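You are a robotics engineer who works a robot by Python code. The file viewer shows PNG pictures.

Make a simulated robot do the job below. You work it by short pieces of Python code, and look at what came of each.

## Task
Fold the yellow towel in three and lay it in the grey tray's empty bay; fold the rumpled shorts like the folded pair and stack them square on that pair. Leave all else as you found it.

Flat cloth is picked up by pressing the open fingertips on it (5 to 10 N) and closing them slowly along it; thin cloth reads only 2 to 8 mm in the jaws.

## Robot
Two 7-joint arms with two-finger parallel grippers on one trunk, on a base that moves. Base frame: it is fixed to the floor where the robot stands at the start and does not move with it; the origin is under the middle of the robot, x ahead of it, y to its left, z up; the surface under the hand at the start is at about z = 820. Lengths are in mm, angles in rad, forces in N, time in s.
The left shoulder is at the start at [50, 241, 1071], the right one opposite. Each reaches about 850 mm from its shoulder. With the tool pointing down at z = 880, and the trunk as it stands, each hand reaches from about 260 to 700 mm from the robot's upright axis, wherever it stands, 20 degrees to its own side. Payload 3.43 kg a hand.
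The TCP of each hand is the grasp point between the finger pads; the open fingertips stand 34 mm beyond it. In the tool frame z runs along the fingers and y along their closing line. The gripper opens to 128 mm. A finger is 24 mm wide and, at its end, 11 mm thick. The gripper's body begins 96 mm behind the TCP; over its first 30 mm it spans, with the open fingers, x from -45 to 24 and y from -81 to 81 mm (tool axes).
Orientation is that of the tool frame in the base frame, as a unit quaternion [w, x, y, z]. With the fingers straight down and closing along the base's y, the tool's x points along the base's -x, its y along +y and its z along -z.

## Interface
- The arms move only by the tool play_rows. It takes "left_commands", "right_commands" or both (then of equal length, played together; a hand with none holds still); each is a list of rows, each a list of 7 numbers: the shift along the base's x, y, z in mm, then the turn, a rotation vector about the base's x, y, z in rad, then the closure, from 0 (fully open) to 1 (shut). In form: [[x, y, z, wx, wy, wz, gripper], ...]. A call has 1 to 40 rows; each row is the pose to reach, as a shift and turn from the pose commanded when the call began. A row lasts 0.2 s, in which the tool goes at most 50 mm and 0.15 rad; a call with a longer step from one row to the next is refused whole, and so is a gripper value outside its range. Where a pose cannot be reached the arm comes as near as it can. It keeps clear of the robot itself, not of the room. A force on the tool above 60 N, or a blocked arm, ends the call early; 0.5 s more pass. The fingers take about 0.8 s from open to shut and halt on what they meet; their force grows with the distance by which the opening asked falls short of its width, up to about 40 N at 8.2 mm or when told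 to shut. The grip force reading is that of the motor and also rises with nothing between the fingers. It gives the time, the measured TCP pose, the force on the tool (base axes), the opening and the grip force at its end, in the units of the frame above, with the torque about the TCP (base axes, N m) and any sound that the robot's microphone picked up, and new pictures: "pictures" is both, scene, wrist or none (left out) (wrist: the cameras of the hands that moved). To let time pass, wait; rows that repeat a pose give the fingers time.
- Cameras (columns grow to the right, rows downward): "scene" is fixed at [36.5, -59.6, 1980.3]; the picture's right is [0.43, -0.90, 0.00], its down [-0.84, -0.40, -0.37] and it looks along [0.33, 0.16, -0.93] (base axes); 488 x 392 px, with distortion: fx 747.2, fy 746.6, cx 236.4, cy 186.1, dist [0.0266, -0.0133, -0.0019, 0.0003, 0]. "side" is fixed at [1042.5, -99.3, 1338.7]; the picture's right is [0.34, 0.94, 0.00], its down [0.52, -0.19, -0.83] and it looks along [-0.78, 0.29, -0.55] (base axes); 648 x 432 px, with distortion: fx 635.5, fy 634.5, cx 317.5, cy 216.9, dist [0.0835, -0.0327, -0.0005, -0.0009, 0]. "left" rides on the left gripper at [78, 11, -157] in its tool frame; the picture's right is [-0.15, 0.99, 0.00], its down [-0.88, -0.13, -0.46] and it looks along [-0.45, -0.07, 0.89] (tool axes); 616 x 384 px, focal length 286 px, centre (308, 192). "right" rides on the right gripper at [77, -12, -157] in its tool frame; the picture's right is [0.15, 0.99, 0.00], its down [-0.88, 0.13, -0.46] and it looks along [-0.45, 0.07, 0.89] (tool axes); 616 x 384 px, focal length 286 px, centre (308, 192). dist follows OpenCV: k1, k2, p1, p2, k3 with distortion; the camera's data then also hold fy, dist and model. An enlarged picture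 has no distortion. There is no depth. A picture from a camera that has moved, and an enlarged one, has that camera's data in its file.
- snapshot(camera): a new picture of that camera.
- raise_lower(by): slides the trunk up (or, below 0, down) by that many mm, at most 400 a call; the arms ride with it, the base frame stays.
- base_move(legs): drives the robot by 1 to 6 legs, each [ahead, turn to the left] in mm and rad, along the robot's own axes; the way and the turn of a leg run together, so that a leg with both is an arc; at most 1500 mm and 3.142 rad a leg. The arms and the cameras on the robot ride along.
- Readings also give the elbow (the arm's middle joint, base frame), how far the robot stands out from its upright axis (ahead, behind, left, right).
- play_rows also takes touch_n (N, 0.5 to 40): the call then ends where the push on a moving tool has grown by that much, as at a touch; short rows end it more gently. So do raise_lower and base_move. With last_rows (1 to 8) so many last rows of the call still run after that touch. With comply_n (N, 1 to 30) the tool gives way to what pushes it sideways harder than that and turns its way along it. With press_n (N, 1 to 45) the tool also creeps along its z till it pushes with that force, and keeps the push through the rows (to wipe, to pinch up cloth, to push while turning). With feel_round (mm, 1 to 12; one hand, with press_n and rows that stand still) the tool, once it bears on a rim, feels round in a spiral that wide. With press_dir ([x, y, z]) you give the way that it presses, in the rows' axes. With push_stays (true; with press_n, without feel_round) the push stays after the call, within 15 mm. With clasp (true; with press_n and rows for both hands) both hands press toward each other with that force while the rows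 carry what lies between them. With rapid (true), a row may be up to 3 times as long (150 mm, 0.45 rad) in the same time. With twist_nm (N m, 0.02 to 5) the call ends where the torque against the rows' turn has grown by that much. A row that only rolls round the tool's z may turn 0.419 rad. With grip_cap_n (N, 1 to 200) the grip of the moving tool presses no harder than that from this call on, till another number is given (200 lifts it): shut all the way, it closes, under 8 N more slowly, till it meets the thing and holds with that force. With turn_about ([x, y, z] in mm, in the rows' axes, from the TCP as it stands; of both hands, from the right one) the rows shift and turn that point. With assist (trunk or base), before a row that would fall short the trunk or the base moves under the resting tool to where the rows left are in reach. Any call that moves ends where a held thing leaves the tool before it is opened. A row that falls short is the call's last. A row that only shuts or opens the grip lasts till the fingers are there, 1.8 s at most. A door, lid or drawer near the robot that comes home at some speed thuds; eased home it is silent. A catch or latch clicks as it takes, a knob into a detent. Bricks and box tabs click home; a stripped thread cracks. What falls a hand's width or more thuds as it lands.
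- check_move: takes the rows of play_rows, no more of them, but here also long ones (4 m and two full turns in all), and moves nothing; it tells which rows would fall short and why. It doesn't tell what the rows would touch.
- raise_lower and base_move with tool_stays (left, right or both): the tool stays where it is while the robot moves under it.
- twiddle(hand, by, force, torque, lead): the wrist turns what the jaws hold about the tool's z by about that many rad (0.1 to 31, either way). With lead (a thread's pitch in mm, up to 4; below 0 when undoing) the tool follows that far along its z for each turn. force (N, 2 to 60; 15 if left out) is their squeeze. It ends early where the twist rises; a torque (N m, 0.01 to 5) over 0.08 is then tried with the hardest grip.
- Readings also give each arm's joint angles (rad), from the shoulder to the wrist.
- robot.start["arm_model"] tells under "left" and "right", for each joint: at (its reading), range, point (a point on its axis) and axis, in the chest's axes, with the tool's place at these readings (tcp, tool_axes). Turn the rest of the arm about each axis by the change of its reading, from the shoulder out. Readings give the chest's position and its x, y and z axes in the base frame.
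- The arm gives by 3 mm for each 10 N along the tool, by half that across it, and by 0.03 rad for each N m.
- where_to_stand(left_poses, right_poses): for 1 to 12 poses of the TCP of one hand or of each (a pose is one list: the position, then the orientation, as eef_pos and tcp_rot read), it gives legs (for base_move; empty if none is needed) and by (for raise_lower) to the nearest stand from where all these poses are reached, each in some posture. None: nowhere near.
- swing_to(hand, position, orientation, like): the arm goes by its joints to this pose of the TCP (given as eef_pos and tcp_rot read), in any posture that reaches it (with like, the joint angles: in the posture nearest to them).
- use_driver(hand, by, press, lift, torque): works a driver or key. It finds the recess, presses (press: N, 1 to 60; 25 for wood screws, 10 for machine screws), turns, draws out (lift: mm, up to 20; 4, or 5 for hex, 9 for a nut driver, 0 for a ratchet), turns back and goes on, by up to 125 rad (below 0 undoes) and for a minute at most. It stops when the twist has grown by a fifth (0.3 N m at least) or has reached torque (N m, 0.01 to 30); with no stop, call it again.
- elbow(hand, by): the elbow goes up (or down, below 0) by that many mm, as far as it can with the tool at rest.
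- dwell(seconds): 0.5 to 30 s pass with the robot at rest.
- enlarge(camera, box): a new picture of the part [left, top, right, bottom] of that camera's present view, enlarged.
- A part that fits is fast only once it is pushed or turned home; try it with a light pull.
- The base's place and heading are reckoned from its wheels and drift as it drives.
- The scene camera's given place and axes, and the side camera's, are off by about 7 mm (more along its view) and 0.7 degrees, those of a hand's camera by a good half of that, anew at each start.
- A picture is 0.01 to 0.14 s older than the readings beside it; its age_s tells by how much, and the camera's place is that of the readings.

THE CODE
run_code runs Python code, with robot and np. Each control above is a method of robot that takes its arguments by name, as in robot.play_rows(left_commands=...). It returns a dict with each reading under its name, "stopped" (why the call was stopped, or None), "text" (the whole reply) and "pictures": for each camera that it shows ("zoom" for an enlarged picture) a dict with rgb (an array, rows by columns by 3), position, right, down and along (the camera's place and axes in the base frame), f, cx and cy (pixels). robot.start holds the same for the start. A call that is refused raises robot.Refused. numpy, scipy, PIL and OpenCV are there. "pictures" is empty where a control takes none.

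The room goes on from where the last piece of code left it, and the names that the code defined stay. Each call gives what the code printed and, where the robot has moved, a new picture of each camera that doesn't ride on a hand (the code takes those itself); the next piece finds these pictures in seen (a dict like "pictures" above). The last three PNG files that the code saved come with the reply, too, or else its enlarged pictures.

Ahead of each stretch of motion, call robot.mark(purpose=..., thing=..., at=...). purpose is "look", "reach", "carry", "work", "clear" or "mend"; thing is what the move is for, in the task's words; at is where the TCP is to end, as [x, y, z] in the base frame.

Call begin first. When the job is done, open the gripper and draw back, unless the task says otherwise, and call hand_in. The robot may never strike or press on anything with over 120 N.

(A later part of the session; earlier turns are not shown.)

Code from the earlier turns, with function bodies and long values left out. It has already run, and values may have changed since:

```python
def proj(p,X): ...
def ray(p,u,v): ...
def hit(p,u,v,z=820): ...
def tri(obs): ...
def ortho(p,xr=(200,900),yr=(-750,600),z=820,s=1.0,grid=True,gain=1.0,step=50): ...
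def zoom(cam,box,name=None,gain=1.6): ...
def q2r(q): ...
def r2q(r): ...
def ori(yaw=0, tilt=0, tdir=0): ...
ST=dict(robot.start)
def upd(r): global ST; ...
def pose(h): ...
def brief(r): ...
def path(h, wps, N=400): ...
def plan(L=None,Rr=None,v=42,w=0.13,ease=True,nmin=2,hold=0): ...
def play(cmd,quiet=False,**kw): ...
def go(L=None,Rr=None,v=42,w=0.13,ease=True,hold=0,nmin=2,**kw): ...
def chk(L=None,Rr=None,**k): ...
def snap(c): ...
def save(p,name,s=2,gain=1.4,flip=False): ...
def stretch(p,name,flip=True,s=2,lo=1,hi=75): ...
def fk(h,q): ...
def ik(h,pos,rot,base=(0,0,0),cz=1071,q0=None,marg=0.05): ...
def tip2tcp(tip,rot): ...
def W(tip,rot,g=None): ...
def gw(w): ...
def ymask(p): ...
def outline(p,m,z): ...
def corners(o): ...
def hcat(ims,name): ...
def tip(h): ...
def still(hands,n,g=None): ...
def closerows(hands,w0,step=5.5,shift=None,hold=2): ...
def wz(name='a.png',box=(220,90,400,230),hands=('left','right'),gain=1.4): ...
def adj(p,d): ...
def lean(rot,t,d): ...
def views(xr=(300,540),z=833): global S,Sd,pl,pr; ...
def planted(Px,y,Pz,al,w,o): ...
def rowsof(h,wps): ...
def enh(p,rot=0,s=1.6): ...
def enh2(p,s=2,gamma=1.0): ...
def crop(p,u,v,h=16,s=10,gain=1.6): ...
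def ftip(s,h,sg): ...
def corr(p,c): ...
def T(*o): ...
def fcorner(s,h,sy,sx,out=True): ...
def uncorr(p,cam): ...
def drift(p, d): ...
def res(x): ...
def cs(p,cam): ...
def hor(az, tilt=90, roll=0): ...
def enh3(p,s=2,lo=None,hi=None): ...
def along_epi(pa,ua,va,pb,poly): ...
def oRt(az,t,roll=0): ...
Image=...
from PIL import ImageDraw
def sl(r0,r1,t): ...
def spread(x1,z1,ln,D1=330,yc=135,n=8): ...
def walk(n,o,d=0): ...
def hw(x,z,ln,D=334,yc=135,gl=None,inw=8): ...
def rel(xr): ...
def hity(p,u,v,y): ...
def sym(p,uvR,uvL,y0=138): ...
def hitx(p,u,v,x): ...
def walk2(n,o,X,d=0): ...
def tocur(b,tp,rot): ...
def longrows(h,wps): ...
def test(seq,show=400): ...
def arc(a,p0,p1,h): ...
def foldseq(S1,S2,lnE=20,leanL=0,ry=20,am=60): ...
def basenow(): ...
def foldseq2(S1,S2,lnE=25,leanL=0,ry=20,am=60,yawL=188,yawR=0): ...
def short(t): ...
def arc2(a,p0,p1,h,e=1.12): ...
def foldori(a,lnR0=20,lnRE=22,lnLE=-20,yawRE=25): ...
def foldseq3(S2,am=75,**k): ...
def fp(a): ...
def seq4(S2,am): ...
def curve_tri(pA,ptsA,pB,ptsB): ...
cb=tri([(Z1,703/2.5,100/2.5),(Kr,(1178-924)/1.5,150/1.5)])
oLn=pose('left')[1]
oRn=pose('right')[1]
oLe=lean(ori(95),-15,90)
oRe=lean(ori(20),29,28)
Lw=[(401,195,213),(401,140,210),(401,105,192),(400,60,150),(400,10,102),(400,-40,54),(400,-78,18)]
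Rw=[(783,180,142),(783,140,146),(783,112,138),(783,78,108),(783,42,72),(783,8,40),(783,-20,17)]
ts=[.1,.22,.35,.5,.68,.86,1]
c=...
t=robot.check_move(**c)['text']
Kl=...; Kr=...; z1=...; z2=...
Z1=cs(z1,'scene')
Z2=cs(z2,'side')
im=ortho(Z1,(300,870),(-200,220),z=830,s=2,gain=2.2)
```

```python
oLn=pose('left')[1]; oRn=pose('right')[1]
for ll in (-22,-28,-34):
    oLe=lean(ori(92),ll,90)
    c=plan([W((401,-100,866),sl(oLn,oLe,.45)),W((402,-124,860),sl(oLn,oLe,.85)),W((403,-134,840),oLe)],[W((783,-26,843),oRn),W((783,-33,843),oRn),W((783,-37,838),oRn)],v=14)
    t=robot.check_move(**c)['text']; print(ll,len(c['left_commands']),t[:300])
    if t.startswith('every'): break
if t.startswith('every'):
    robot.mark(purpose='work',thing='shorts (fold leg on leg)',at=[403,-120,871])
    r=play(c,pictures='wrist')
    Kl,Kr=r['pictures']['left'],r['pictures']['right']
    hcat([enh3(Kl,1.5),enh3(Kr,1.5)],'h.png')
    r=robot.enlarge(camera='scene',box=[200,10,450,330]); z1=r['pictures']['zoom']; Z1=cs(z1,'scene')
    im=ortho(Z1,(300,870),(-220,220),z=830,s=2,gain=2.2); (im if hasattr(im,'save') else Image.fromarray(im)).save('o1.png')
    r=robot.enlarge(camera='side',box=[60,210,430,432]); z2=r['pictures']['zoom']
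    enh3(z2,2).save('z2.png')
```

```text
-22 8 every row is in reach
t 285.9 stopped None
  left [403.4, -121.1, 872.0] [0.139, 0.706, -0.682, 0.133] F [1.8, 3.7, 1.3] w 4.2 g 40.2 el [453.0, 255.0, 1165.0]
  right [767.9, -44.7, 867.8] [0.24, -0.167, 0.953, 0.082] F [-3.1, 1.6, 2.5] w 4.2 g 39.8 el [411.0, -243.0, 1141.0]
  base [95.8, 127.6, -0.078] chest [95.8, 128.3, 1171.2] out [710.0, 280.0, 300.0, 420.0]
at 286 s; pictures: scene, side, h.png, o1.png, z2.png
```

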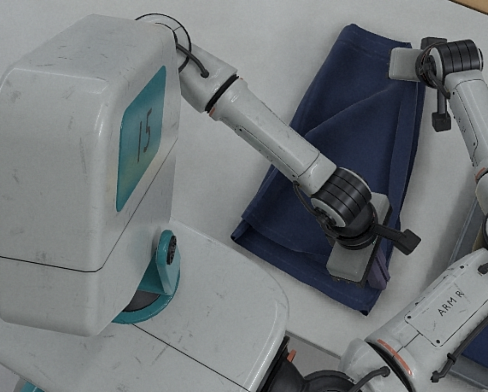

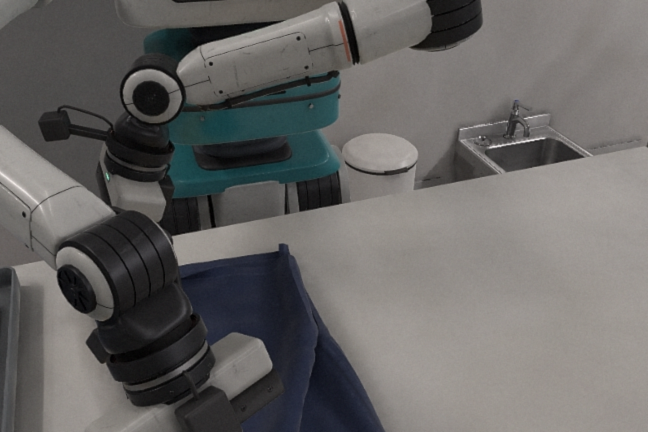

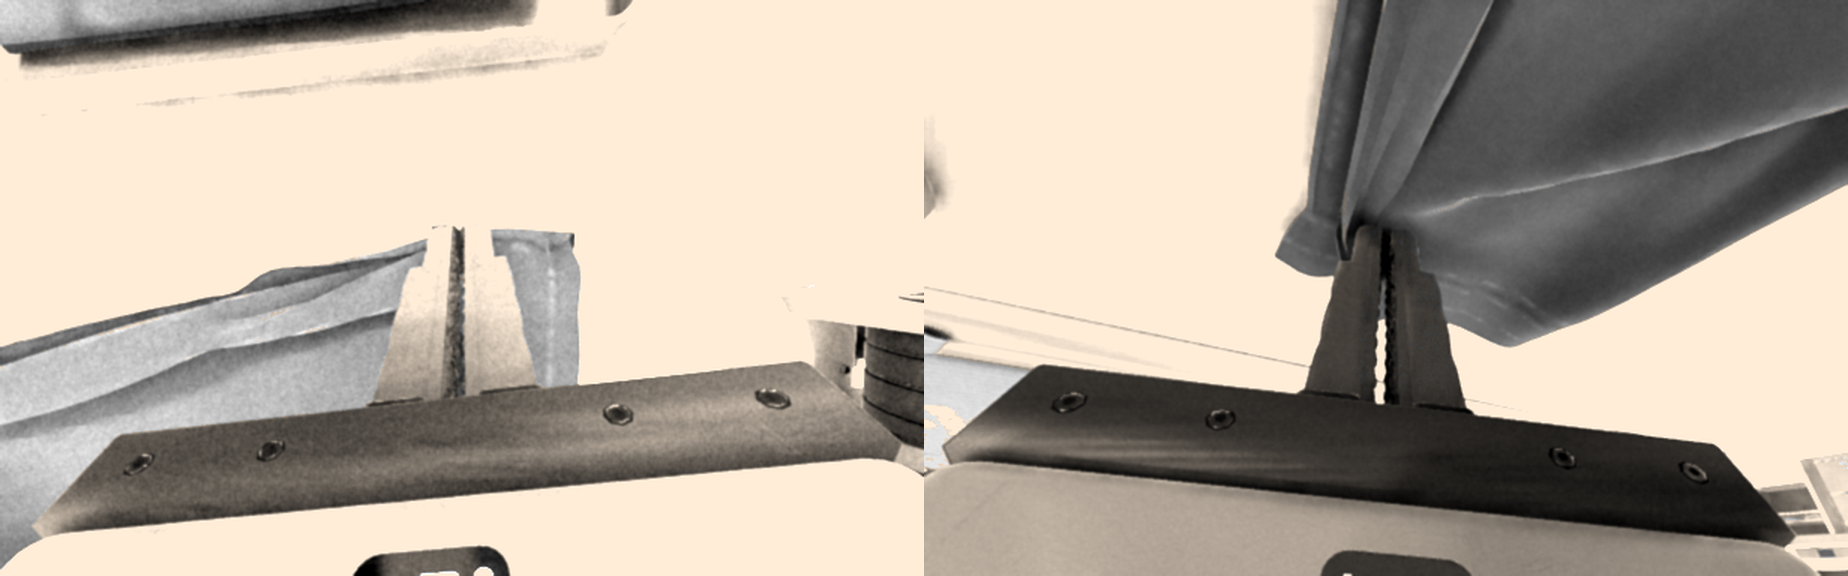

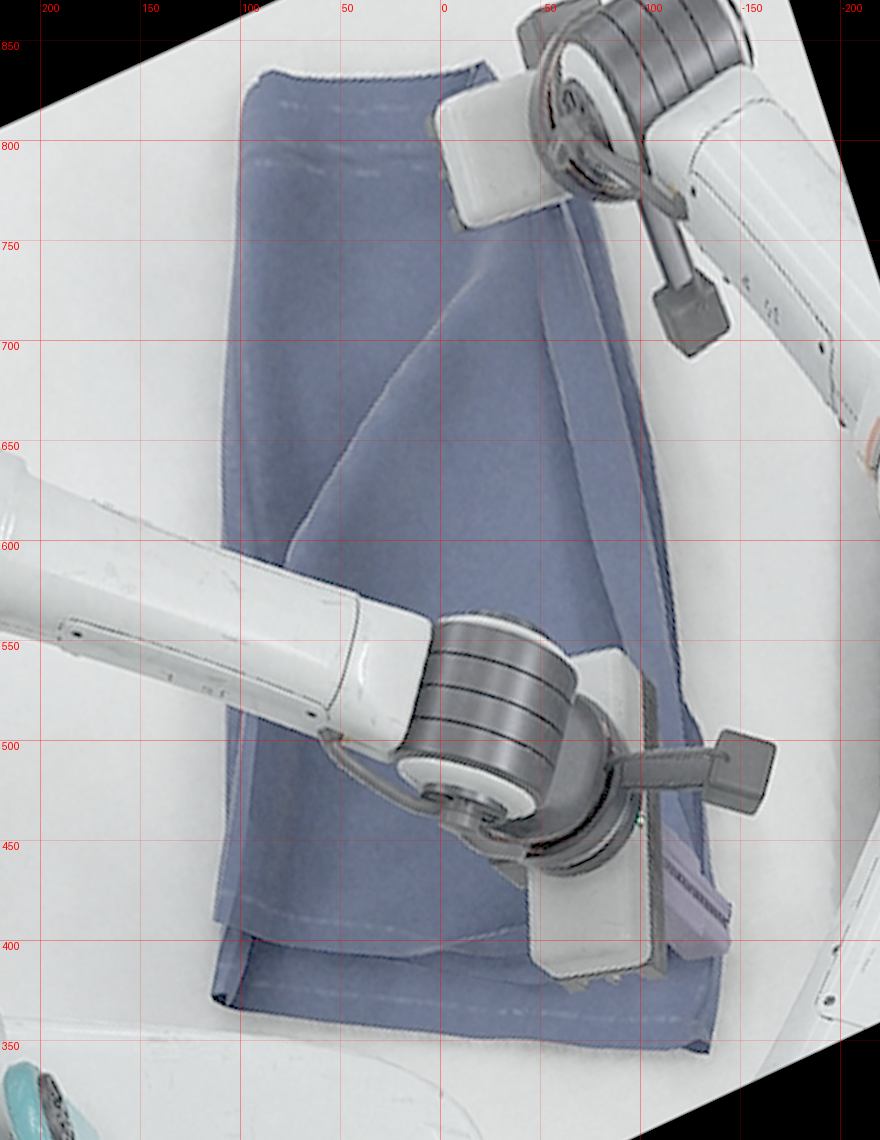

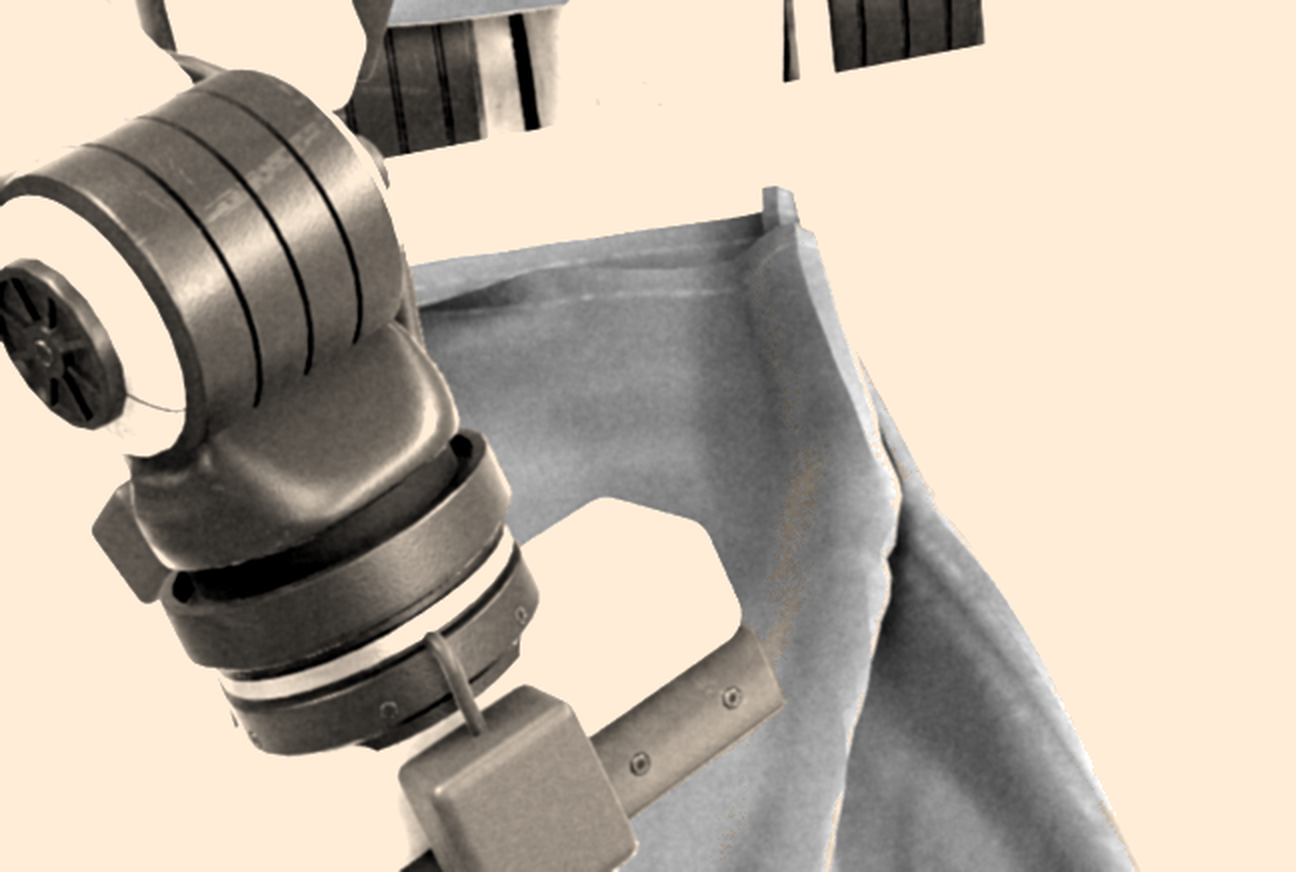

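```python
tL=tip('left'); tR=tip('right'); rl=pose('left')[1]; rr=pose('right')[1]
g=gw(44)
oLu=lean(ori(90),-8,90); oRu=lean(ori(-40),14,30)
c=plan([W(tL+[-3,0,2],rl,g),W(tL+[-22,-6,22],rl,g),W(tL+[-15,5,75],rl,g),W((470,20,990),oLu,g)],
       [W(tR+[2,-3,2],rr,g),W(tR+[14,-16,22],rr,g),W(tR+[5,-30,75],rr,g),W((720,-190,990),oRu,g)],v=30)
for k in c:
    for row in c[k]: row[6]=g
    c[k]=[[0,0,0,0,0,0,gw(22)],[0,0,0,0,0,0,g]]+c[k]
t=robot.check_move(**c)['text']; print(len(c['left_commands']),t[:400])
if t.startswith('every'):
    robot.mark(purpose='clear',thing='shorts (let go after the lengthwise fold)',at=[470,25,1024])
    r=play(c,pictures='wrist')
    Kl,Kr=r['pictures']['left'],r['pictures']['right']
    hcat([enh3(Kl,1.5),enh3(Kr,1.5)],'h.png')
    r=robot.enlarge(camera='scene',box=[200,10,450,330]); z1=r['pictures']['zoom']; Z1=cs(z1,'scene')
    im=ortho(Z1,(300,870),(-220,220),z=830,s=2,gain=2.2); (im if hasattr(im,'save') else Image.fromarray(im)).save('o1.png')
    r=robot.enlarge(camera='side',box=[60,210,430,432]); z2=r['pictures']['zoom']
    enh3(z2,2).save('z2.png')
```

```text
16 every row is in reach
t 290.8 stopped None
  left [468.4, 24.9, 1022.7] [-0.053, -0.704, 0.707, -0.048] F [-2.2, -1.0, 1.2] w 44.1 g 0.1 el [463.0, 359.0, 1250.0]
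  right [714.0, -194.5, 1022.3] [0.081, 0.337, 0.934, 0.09] F [0.6, 0.7, 0.3] w 44.1 g 0.0 el [375.0, -298.0, 1223.0]
  base [95.8, 127.5, -0.078] chest [96.0, 128.1, 1171.2] out [680.0, 280.0, 300.0, 470.0]
at 291 s; pictures: scene, side, h.png, o1.png, z2.png
```

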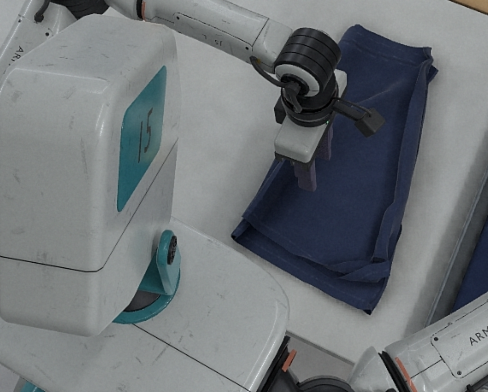

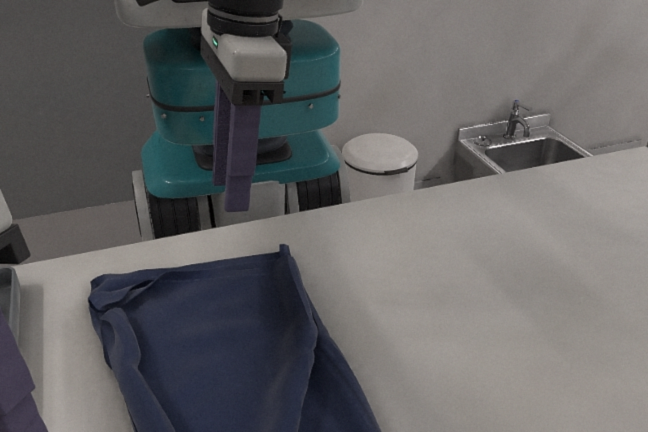

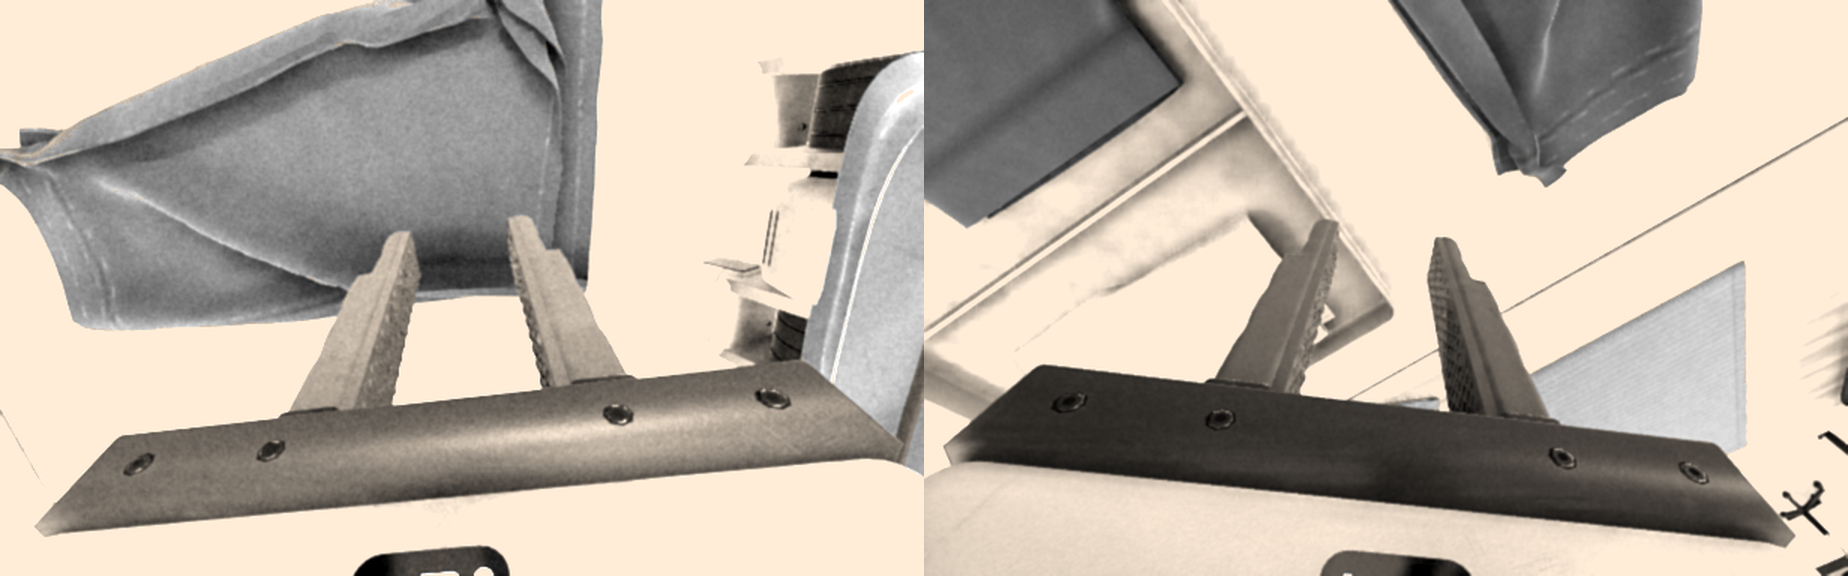

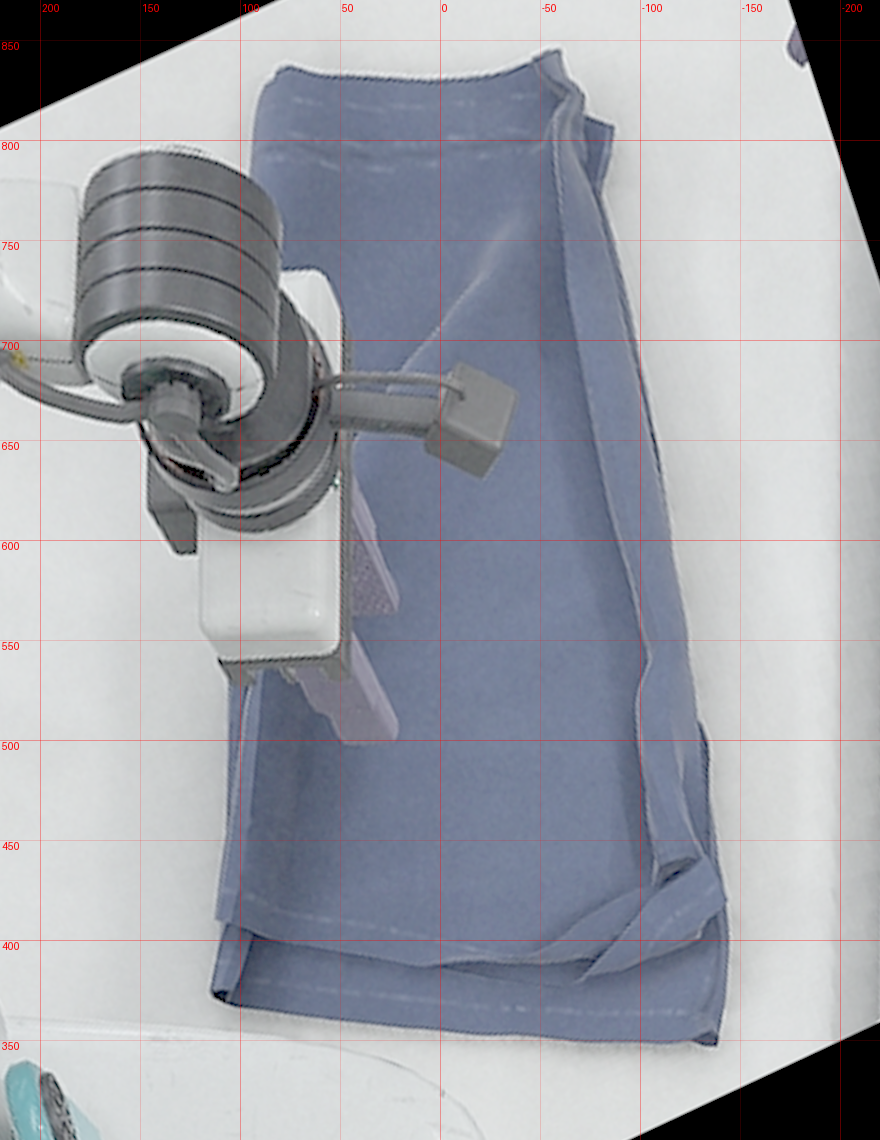

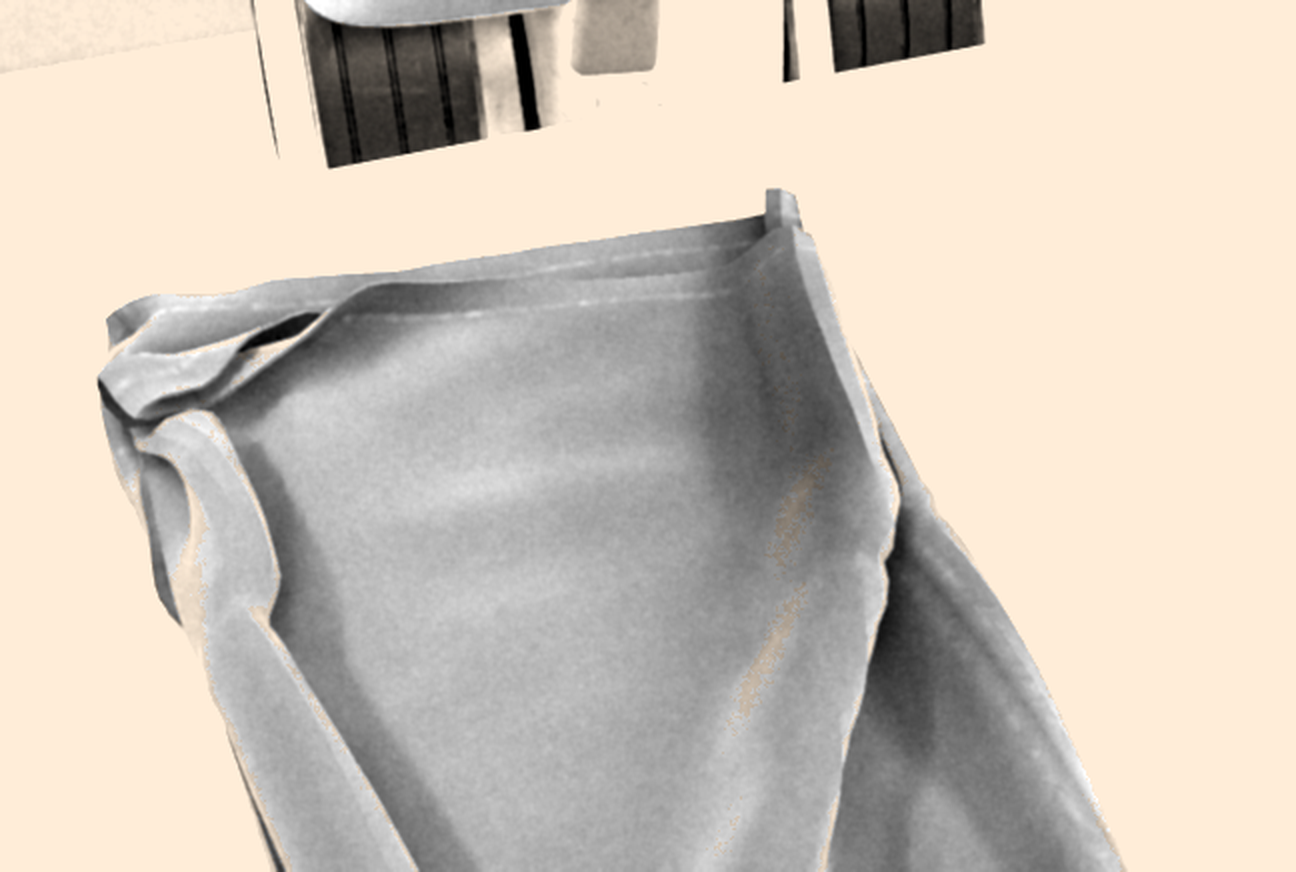

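```python
r=robot.enlarge(camera='side',box=[75,255,205,355]); y2=r['pictures']['zoom']; enh3(y2,2).save('z2.png')
r=robot.enlarge(camera='scene',box=[315,225,415,320]); y1=r['pictures']['zoom']; enh3(y1,2.5).save('z1.png')
r=robot.enlarge(camera='left',box=[260,0,420,100]); y3=r['pictures']['zoom']; enh3(y3,2).save('z3.png')
Y1=cs(y1,'scene'); Y2=cs(y2,'side')
```

```text
at 291 s; pictures: z2.png, z1.png, z3.png
```

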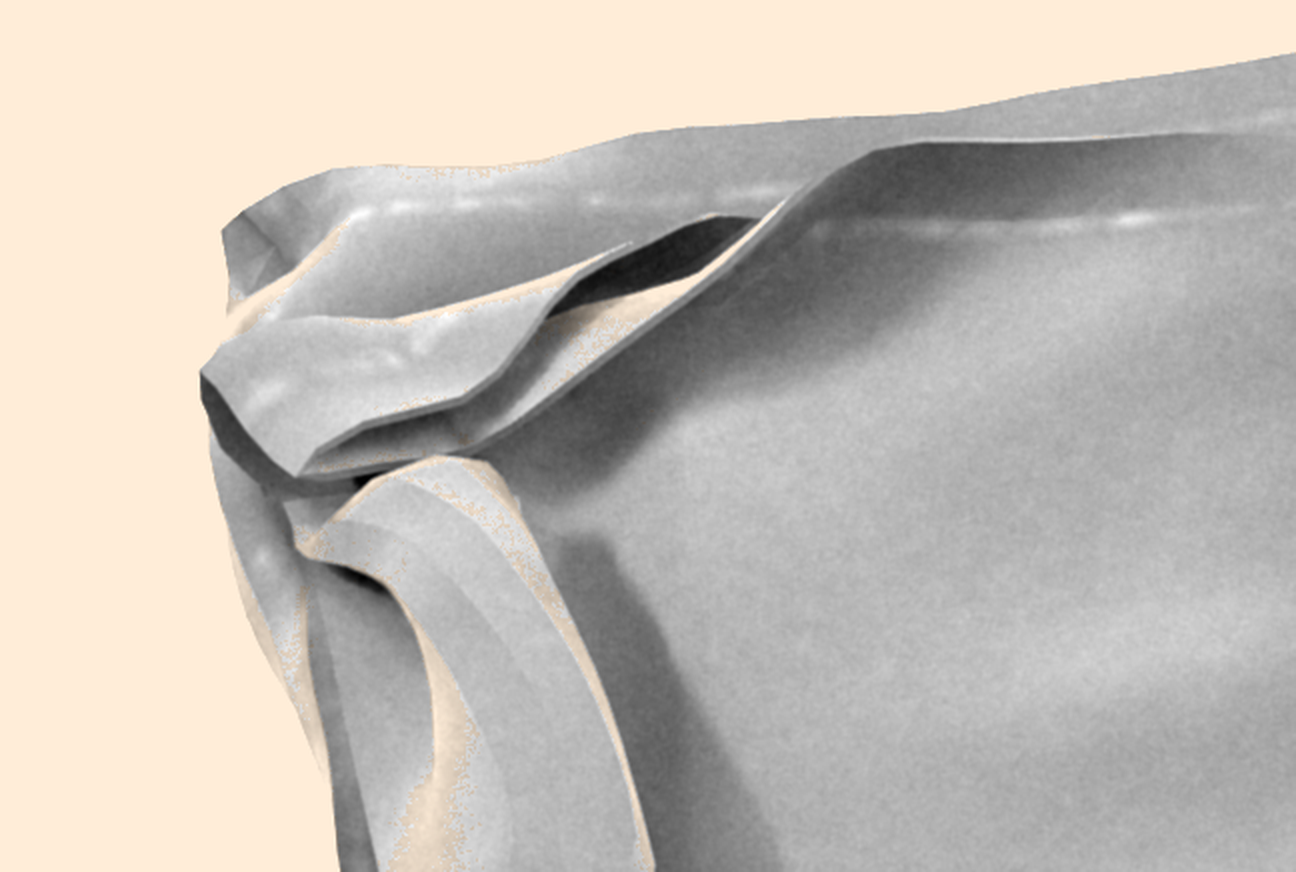

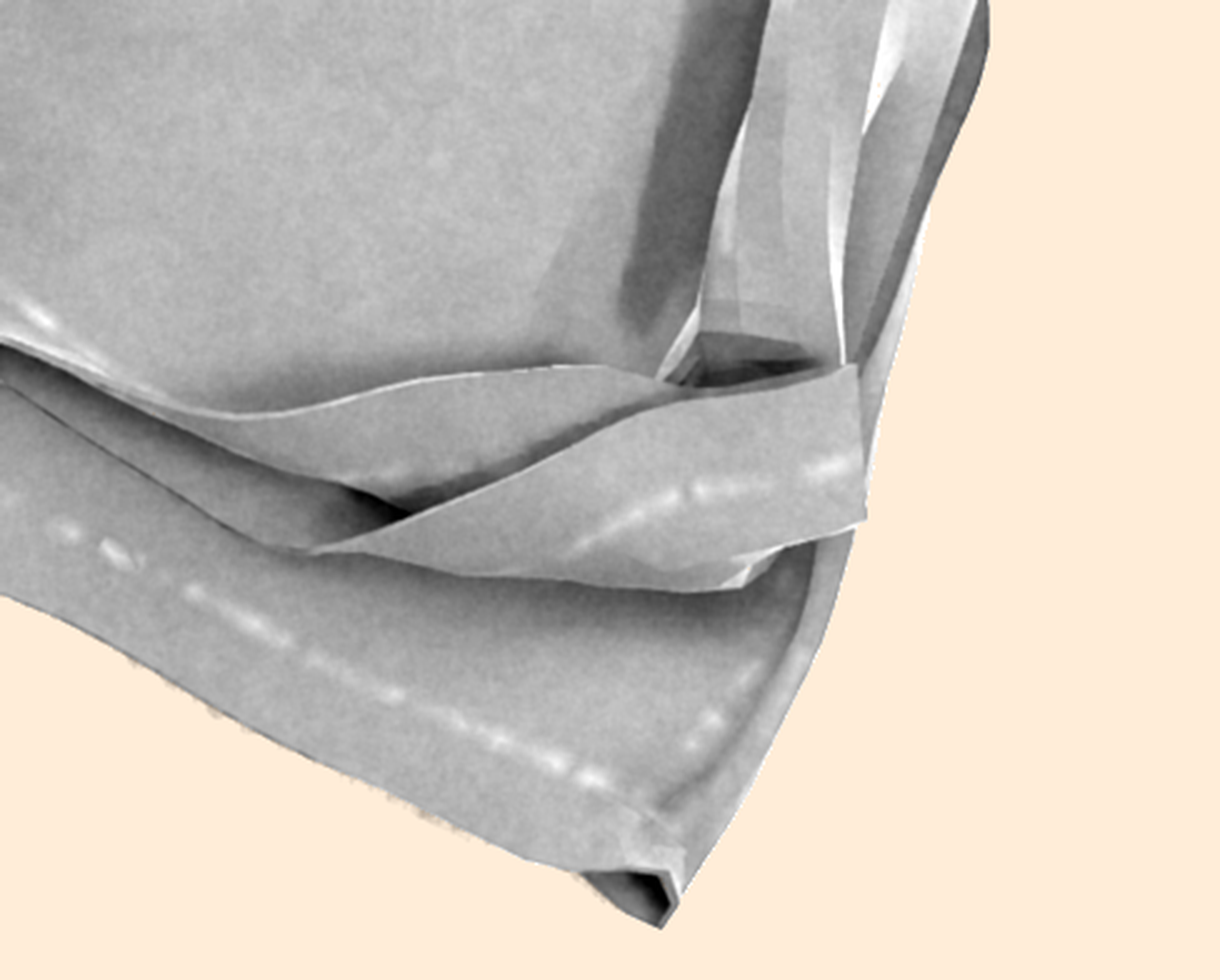

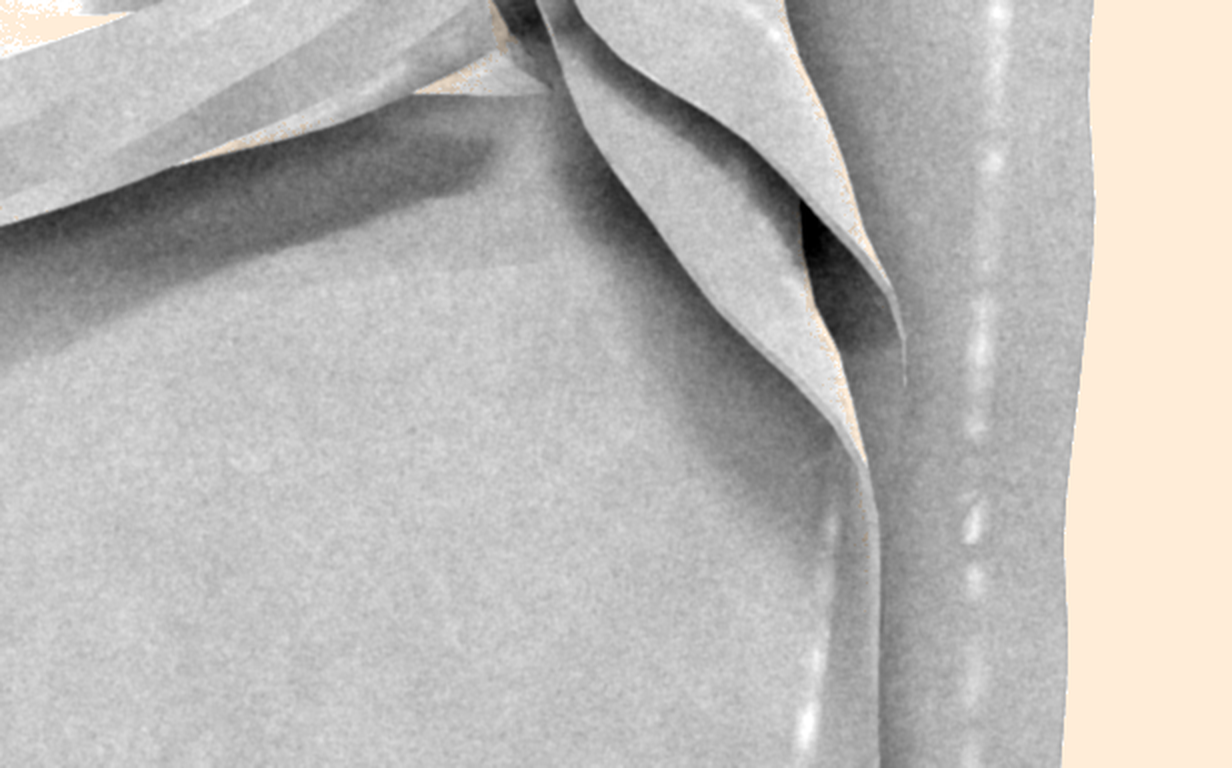

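```python
print('tip',tri([(Y1,855/2.5,367/2.5),(Y2,298/2,475/2)]))
print('back edge');_=curve_tri(Y1,np.array([(120,385),(230,415),(420,378),(600,367)])/2.5,Y2,np.array([(1180,133),(930,142),(875,152),(790,205),(700,290),(480,445),(300,477)])/2)
_=curve_tri(Y1,np.array([(120,385),(230,415),(420,378),(600,367)])/2.5,y3,np.array([(880,760),(878,520),(865,465),(830,420),(720,310),(590,130),(545,0)])/2)
print('front edge');_=curve_tri(Y1,np.array([(300,552),(410,512),(560,447),(660,405)])/2.5,y3,np.array([(905,385),(890,290),(800,200),(750,150),(620,65),(580,10)])/2)
_=curve_tri(Y1,np.array([(300,552),(410,512),(560,447),(660,405)])/2.5,Y2,np.array([(760,220),(715,215),(620,255),(560,305),(500,365),(465,397),(360,425),(300,470)])/2)
```

```text
tip (array([ 435.7357753 , -132.49578444,  848.39543392]), [0.3, 0.3])
back edge
[ 48. 154.] [388. -32. 841.] [0.3, 0.3]
[ 92. 166.] [389. -49. 844.] [0.0, 0.0]
[168. 151.] [407. -73. 845.] [0.0, 0.0]
[240. 147.] [421. -97. 842.] [0.1, 0.1]
[ 48. 154.] [386. -31. 845.] [0.2, 0.2]
[ 92. 166.] [387. -49. 851.] [0.0, 0.0]
[168. 151.] [405. -73. 852.] [0.0, 0.0]
[240. 147.] [419. -97. 848.] [0.1, 0.1]
front edge
[120. 221.] [378. -67. 831.] [0.1, 0.1]
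[164. 205.] [386. -80. 846.] [0.0, 0.0]
[224. 179.] [404. -97. 850.] [0.1, 0.1]
[264. 162.] [ 417. -108.  849.] [0.0, 0.0]
[120. 221.] [378. -67. 829.] [0.0, 0.0]
[164. 205.] [389. -80. 838.] [0.0, 0.0]
[224. 179.] [407. -97. 843.] [0.0, 0.0]
[264. 162.] [ 419. -108.  843.] [0.0, 0.0]
at 291 s; pictures: none, as the robot has not moved
```

```python
for ll in (-10,-16,-22):
  for le in (-20,-30):
    o1=lean(ori(90),ll,90); o2=lean(ori(90),le,90)
    c=plan([W((420,-50,900),o1,gw(56)),W((396,-75,860),o1),W((396,-75,835),o1),W((378,-85,885),sl(o1,o2,.5)),W((356,-98,870),o2),W((350,-100,838),o2)],None,v=40)
    print(ll,le,short(robot.check_move(**c)['text']))
```

```text
-10 -20 OK
-10 -30 OK
-16 -20 OK
-16 -30 OK
-22 -20 OK
-22 -30 OK
at 291 s; pictures: scene, side
```

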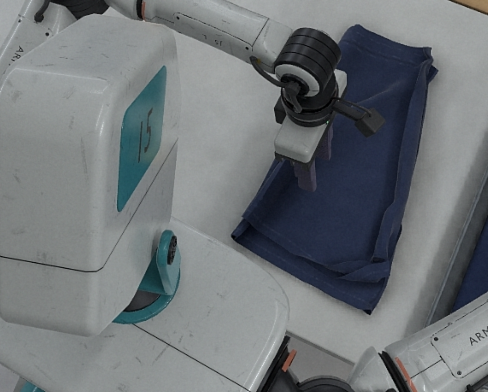

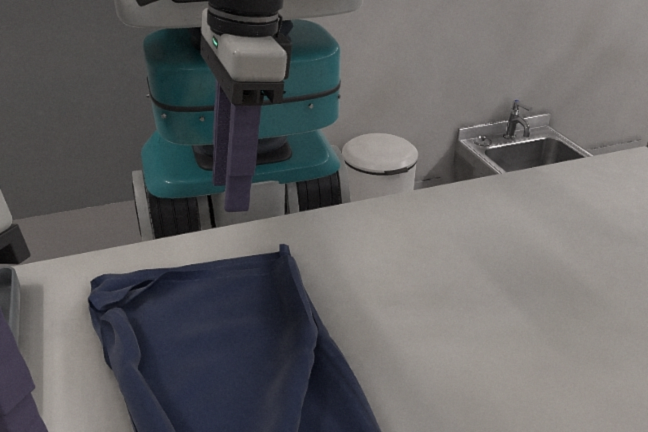

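```python
o1=lean(ori(90),-10,90)
c=plan([W((420,-45,915),o1,gw(56)),W((398,-76,868),o1,gw(56))],None,v=36)
robot.mark(purpose='mend',thing='shorts (turned-back hem of the top leg)',at=[398,-70,867])
r=play(c,pictures='wrist'); Ml=r['pictures']['left']
im=enh3(Ml,2); d=ImageDraw.Draw(im)
for X in [(387,-49,848),(406,-73,848),(420,-97,845),(378,-67,830),(387,-80,843),(405,-97,847),(436,-132,848)]:
    u,v=proj(Ml,np.array(X,float))*2; d.ellipse([u-3,v-3,u+3,v+3],outline=(0,255,0))
for dx in (-28,28):
  for dy in (-12,12):
    u,v=proj(Ml,np.array([398+dx,-76+dy,832.]))*2; d.ellipse([u-3,v-3,u+3,v+3],fill=(255,0,0))
im.save('l.png')
```

```text
t 292.7 stopped None
  left [397.5, -69.9, 901.2] [0.058, 0.706, -0.703, 0.061] F [0.5, -0.7, 0.3] w 55.5 g 0.1 el [454.0, 259.0, 1192.0]
  right [714.2, -193.7, 1022.5] [0.081, 0.338, 0.933, 0.09] F [0.2, 0.4, 0.4] w 44.1 g 0.1 el [375.0, -298.0, 1223.0]
  base [95.8, 127.6, -0.078] chest [95.9, 128.2, 1171.2] out [680.0, 280.0, 300.0, 470.0]
at 293 s; pictures: scene, side, l.png
```

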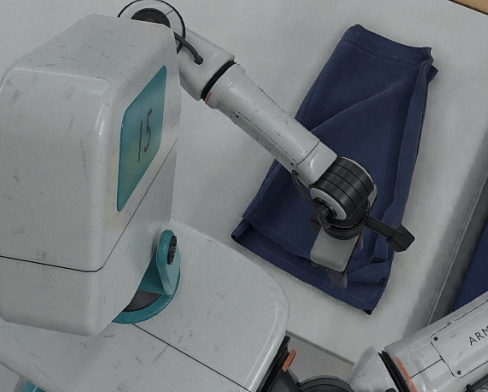

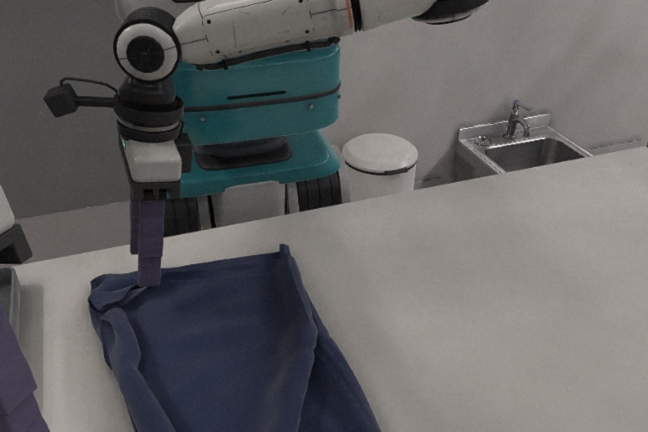

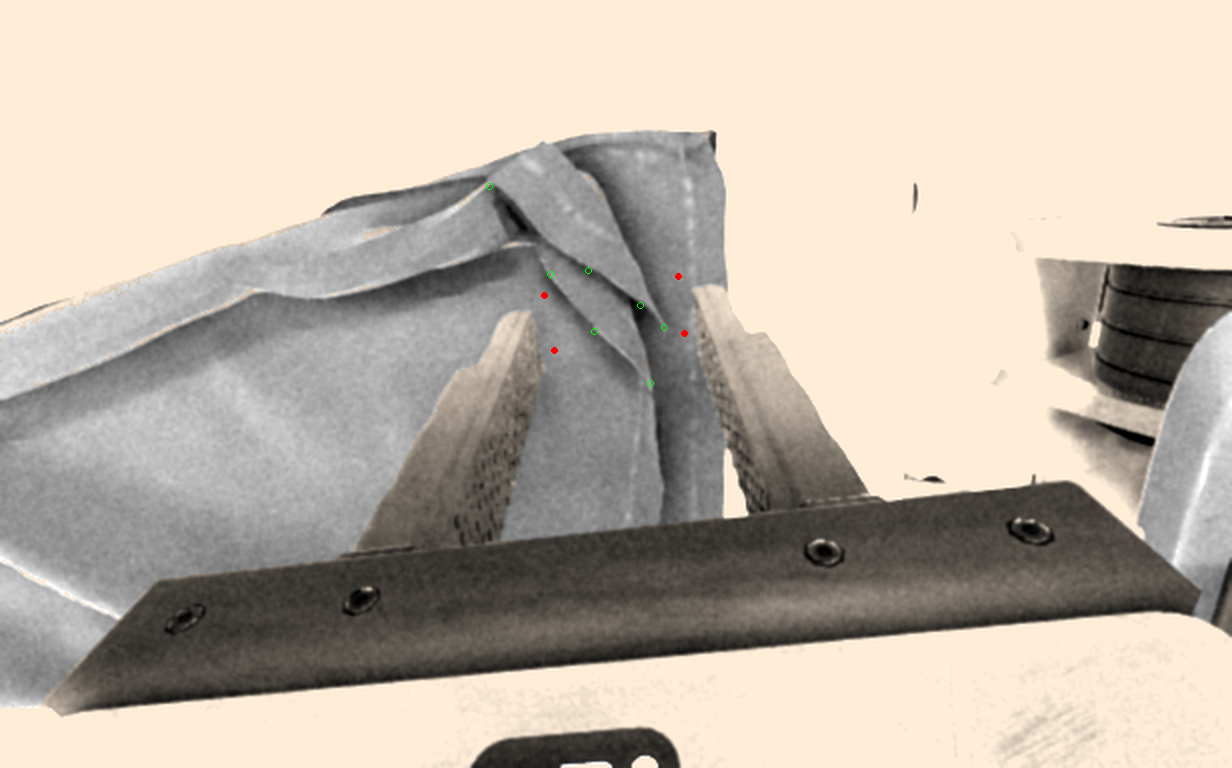

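```python
c=plan([W((399,-80,833),o1,gw(56))],None,v=16)
r=play(c)
cc=closerows(['left'],56,step=9,shift={'left':np.array([-12,0,0.])},hold=3)
r=play(cc,pictures='wrist'); Ml=r['pictures']['left']; enh3(Ml,2).save('l.png'); print(tip('left'))
```

```text
t 294.0 stopped None
  left [399.0, -74.5, 866.1] [-0.064, -0.703, 0.706, -0.059] F [0.2, 0.4, 2.3] w 55.5 g 0.1 el [453.0, 253.0, 1171.0]
  right [714.2, -193.9, 1022.4] [0.081, 0.338, 0.933, 0.09] F [0.2, 0.5, 0.4] w 44.1 g 0.1 el [375.0, -298.0, 1223.0]
  base [95.8, 127.6, -0.078] chest [96.0, 128.2, 1171.2] out [680.0, 280.0, 300.0, 470.0]
t 296.1 stopped None
  left [387.8, -74.7, 866.7] [-0.064, -0.703, 0.706, -0.063] F [0.6, 0.1, 4.4] w 2.7 g 40.3 el [452.0, 251.0, 1176.0]
  right [714.3, -193.7, 1022.1] [0.081, 0.338, 0.933, 0.09] F [-0.1, -0.1, 0.4] w 44.1 g 0.1 el [375.0, -298.0, 1225.0]
  base [95.8, 127.6, -0.078] chest [96.1, 128.3, 1173.7] out [680.0, 280.0, 300.0, 470.0]
[387.73918318 -80.77964345 833.2480309 ]
at 296 s; pictures: scene, side, l.png
```

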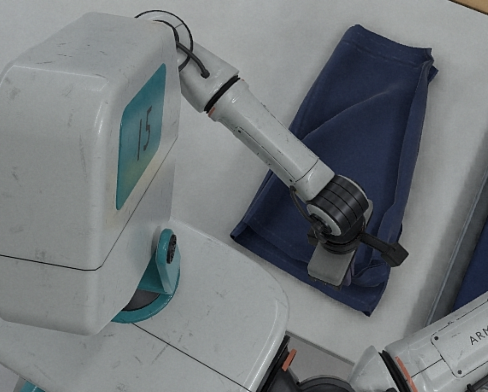

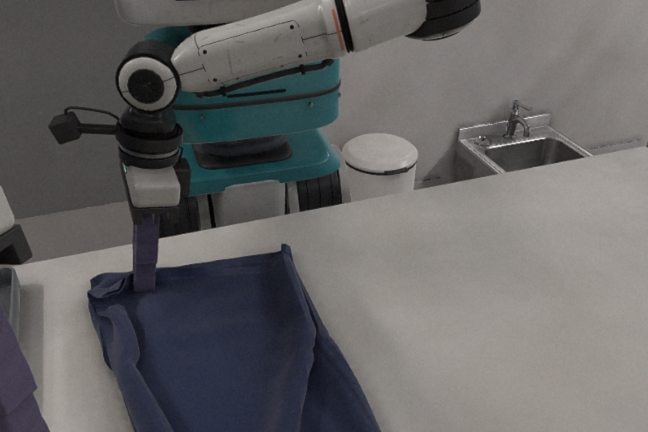

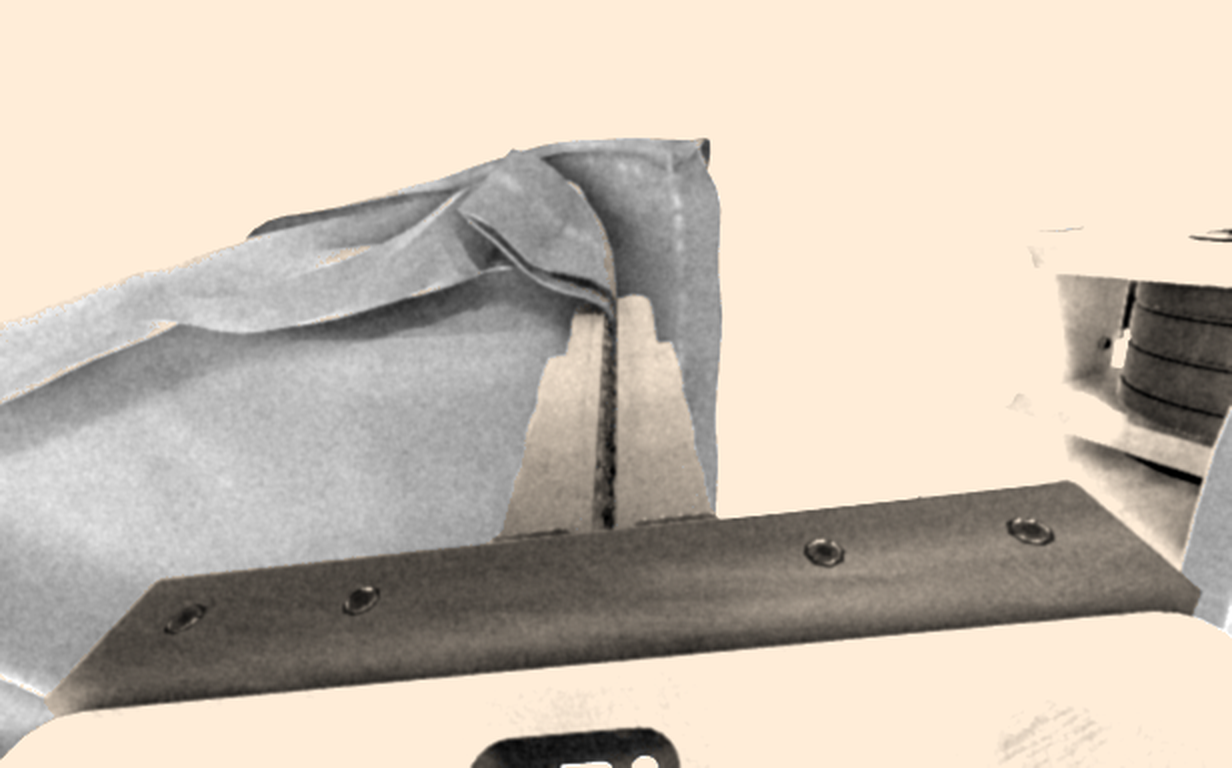

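```python
o2=lean(ori(90),-16,90)
c=plan([W((388,-83,875),o1),W((376,-92,908),o2)],None,v=20)
robot.mark(purpose='mend',thing='shorts (straighten the top leg)',at=[352,-92,872])
r=play(c,pictures='wrist'); Ml=r['pictures']['left']; enh3(Ml,2).save('l.png')
r=robot.enlarge(camera='side',box=[60,210,430,432]); z2=r['pictures']['zoom']; enh3(z2,2).save('z2.png')
r=robot.enlarge(camera='scene',box=[200,10,450,330]); z1=r['pictures']['zoom']; Z1=cs(z1,'scene')
im=ortho(Z1,(300,870),(-220,220),z=830,s=2,gain=2.2); (im if hasattr(im,'save') else Image.fromarray(im)).save('o1.png')
```

```text
t 297.6 stopped None
  left [375.7, -82.6, 940.7] [0.097, 0.702, -0.7, 0.095] F [-1.5, 1.1, 0.6] w 2.7 g 40.1 el [456.0, 267.0, 1210.0]
  right [714.2, -193.9, 1022.4] [0.081, 0.338, 0.933, 0.091] F [-0.1, -0.4, 0.1] w 44.1 g 0.0 el [375.0, -298.0, 1225.0]
  base [95.8, 127.6, -0.078] chest [96.0, 128.1, 1173.7] out [680.0, 280.0, 300.0, 470.0]
at 298 s; pictures: scene, side, l.png, z2.png, o1.png
```

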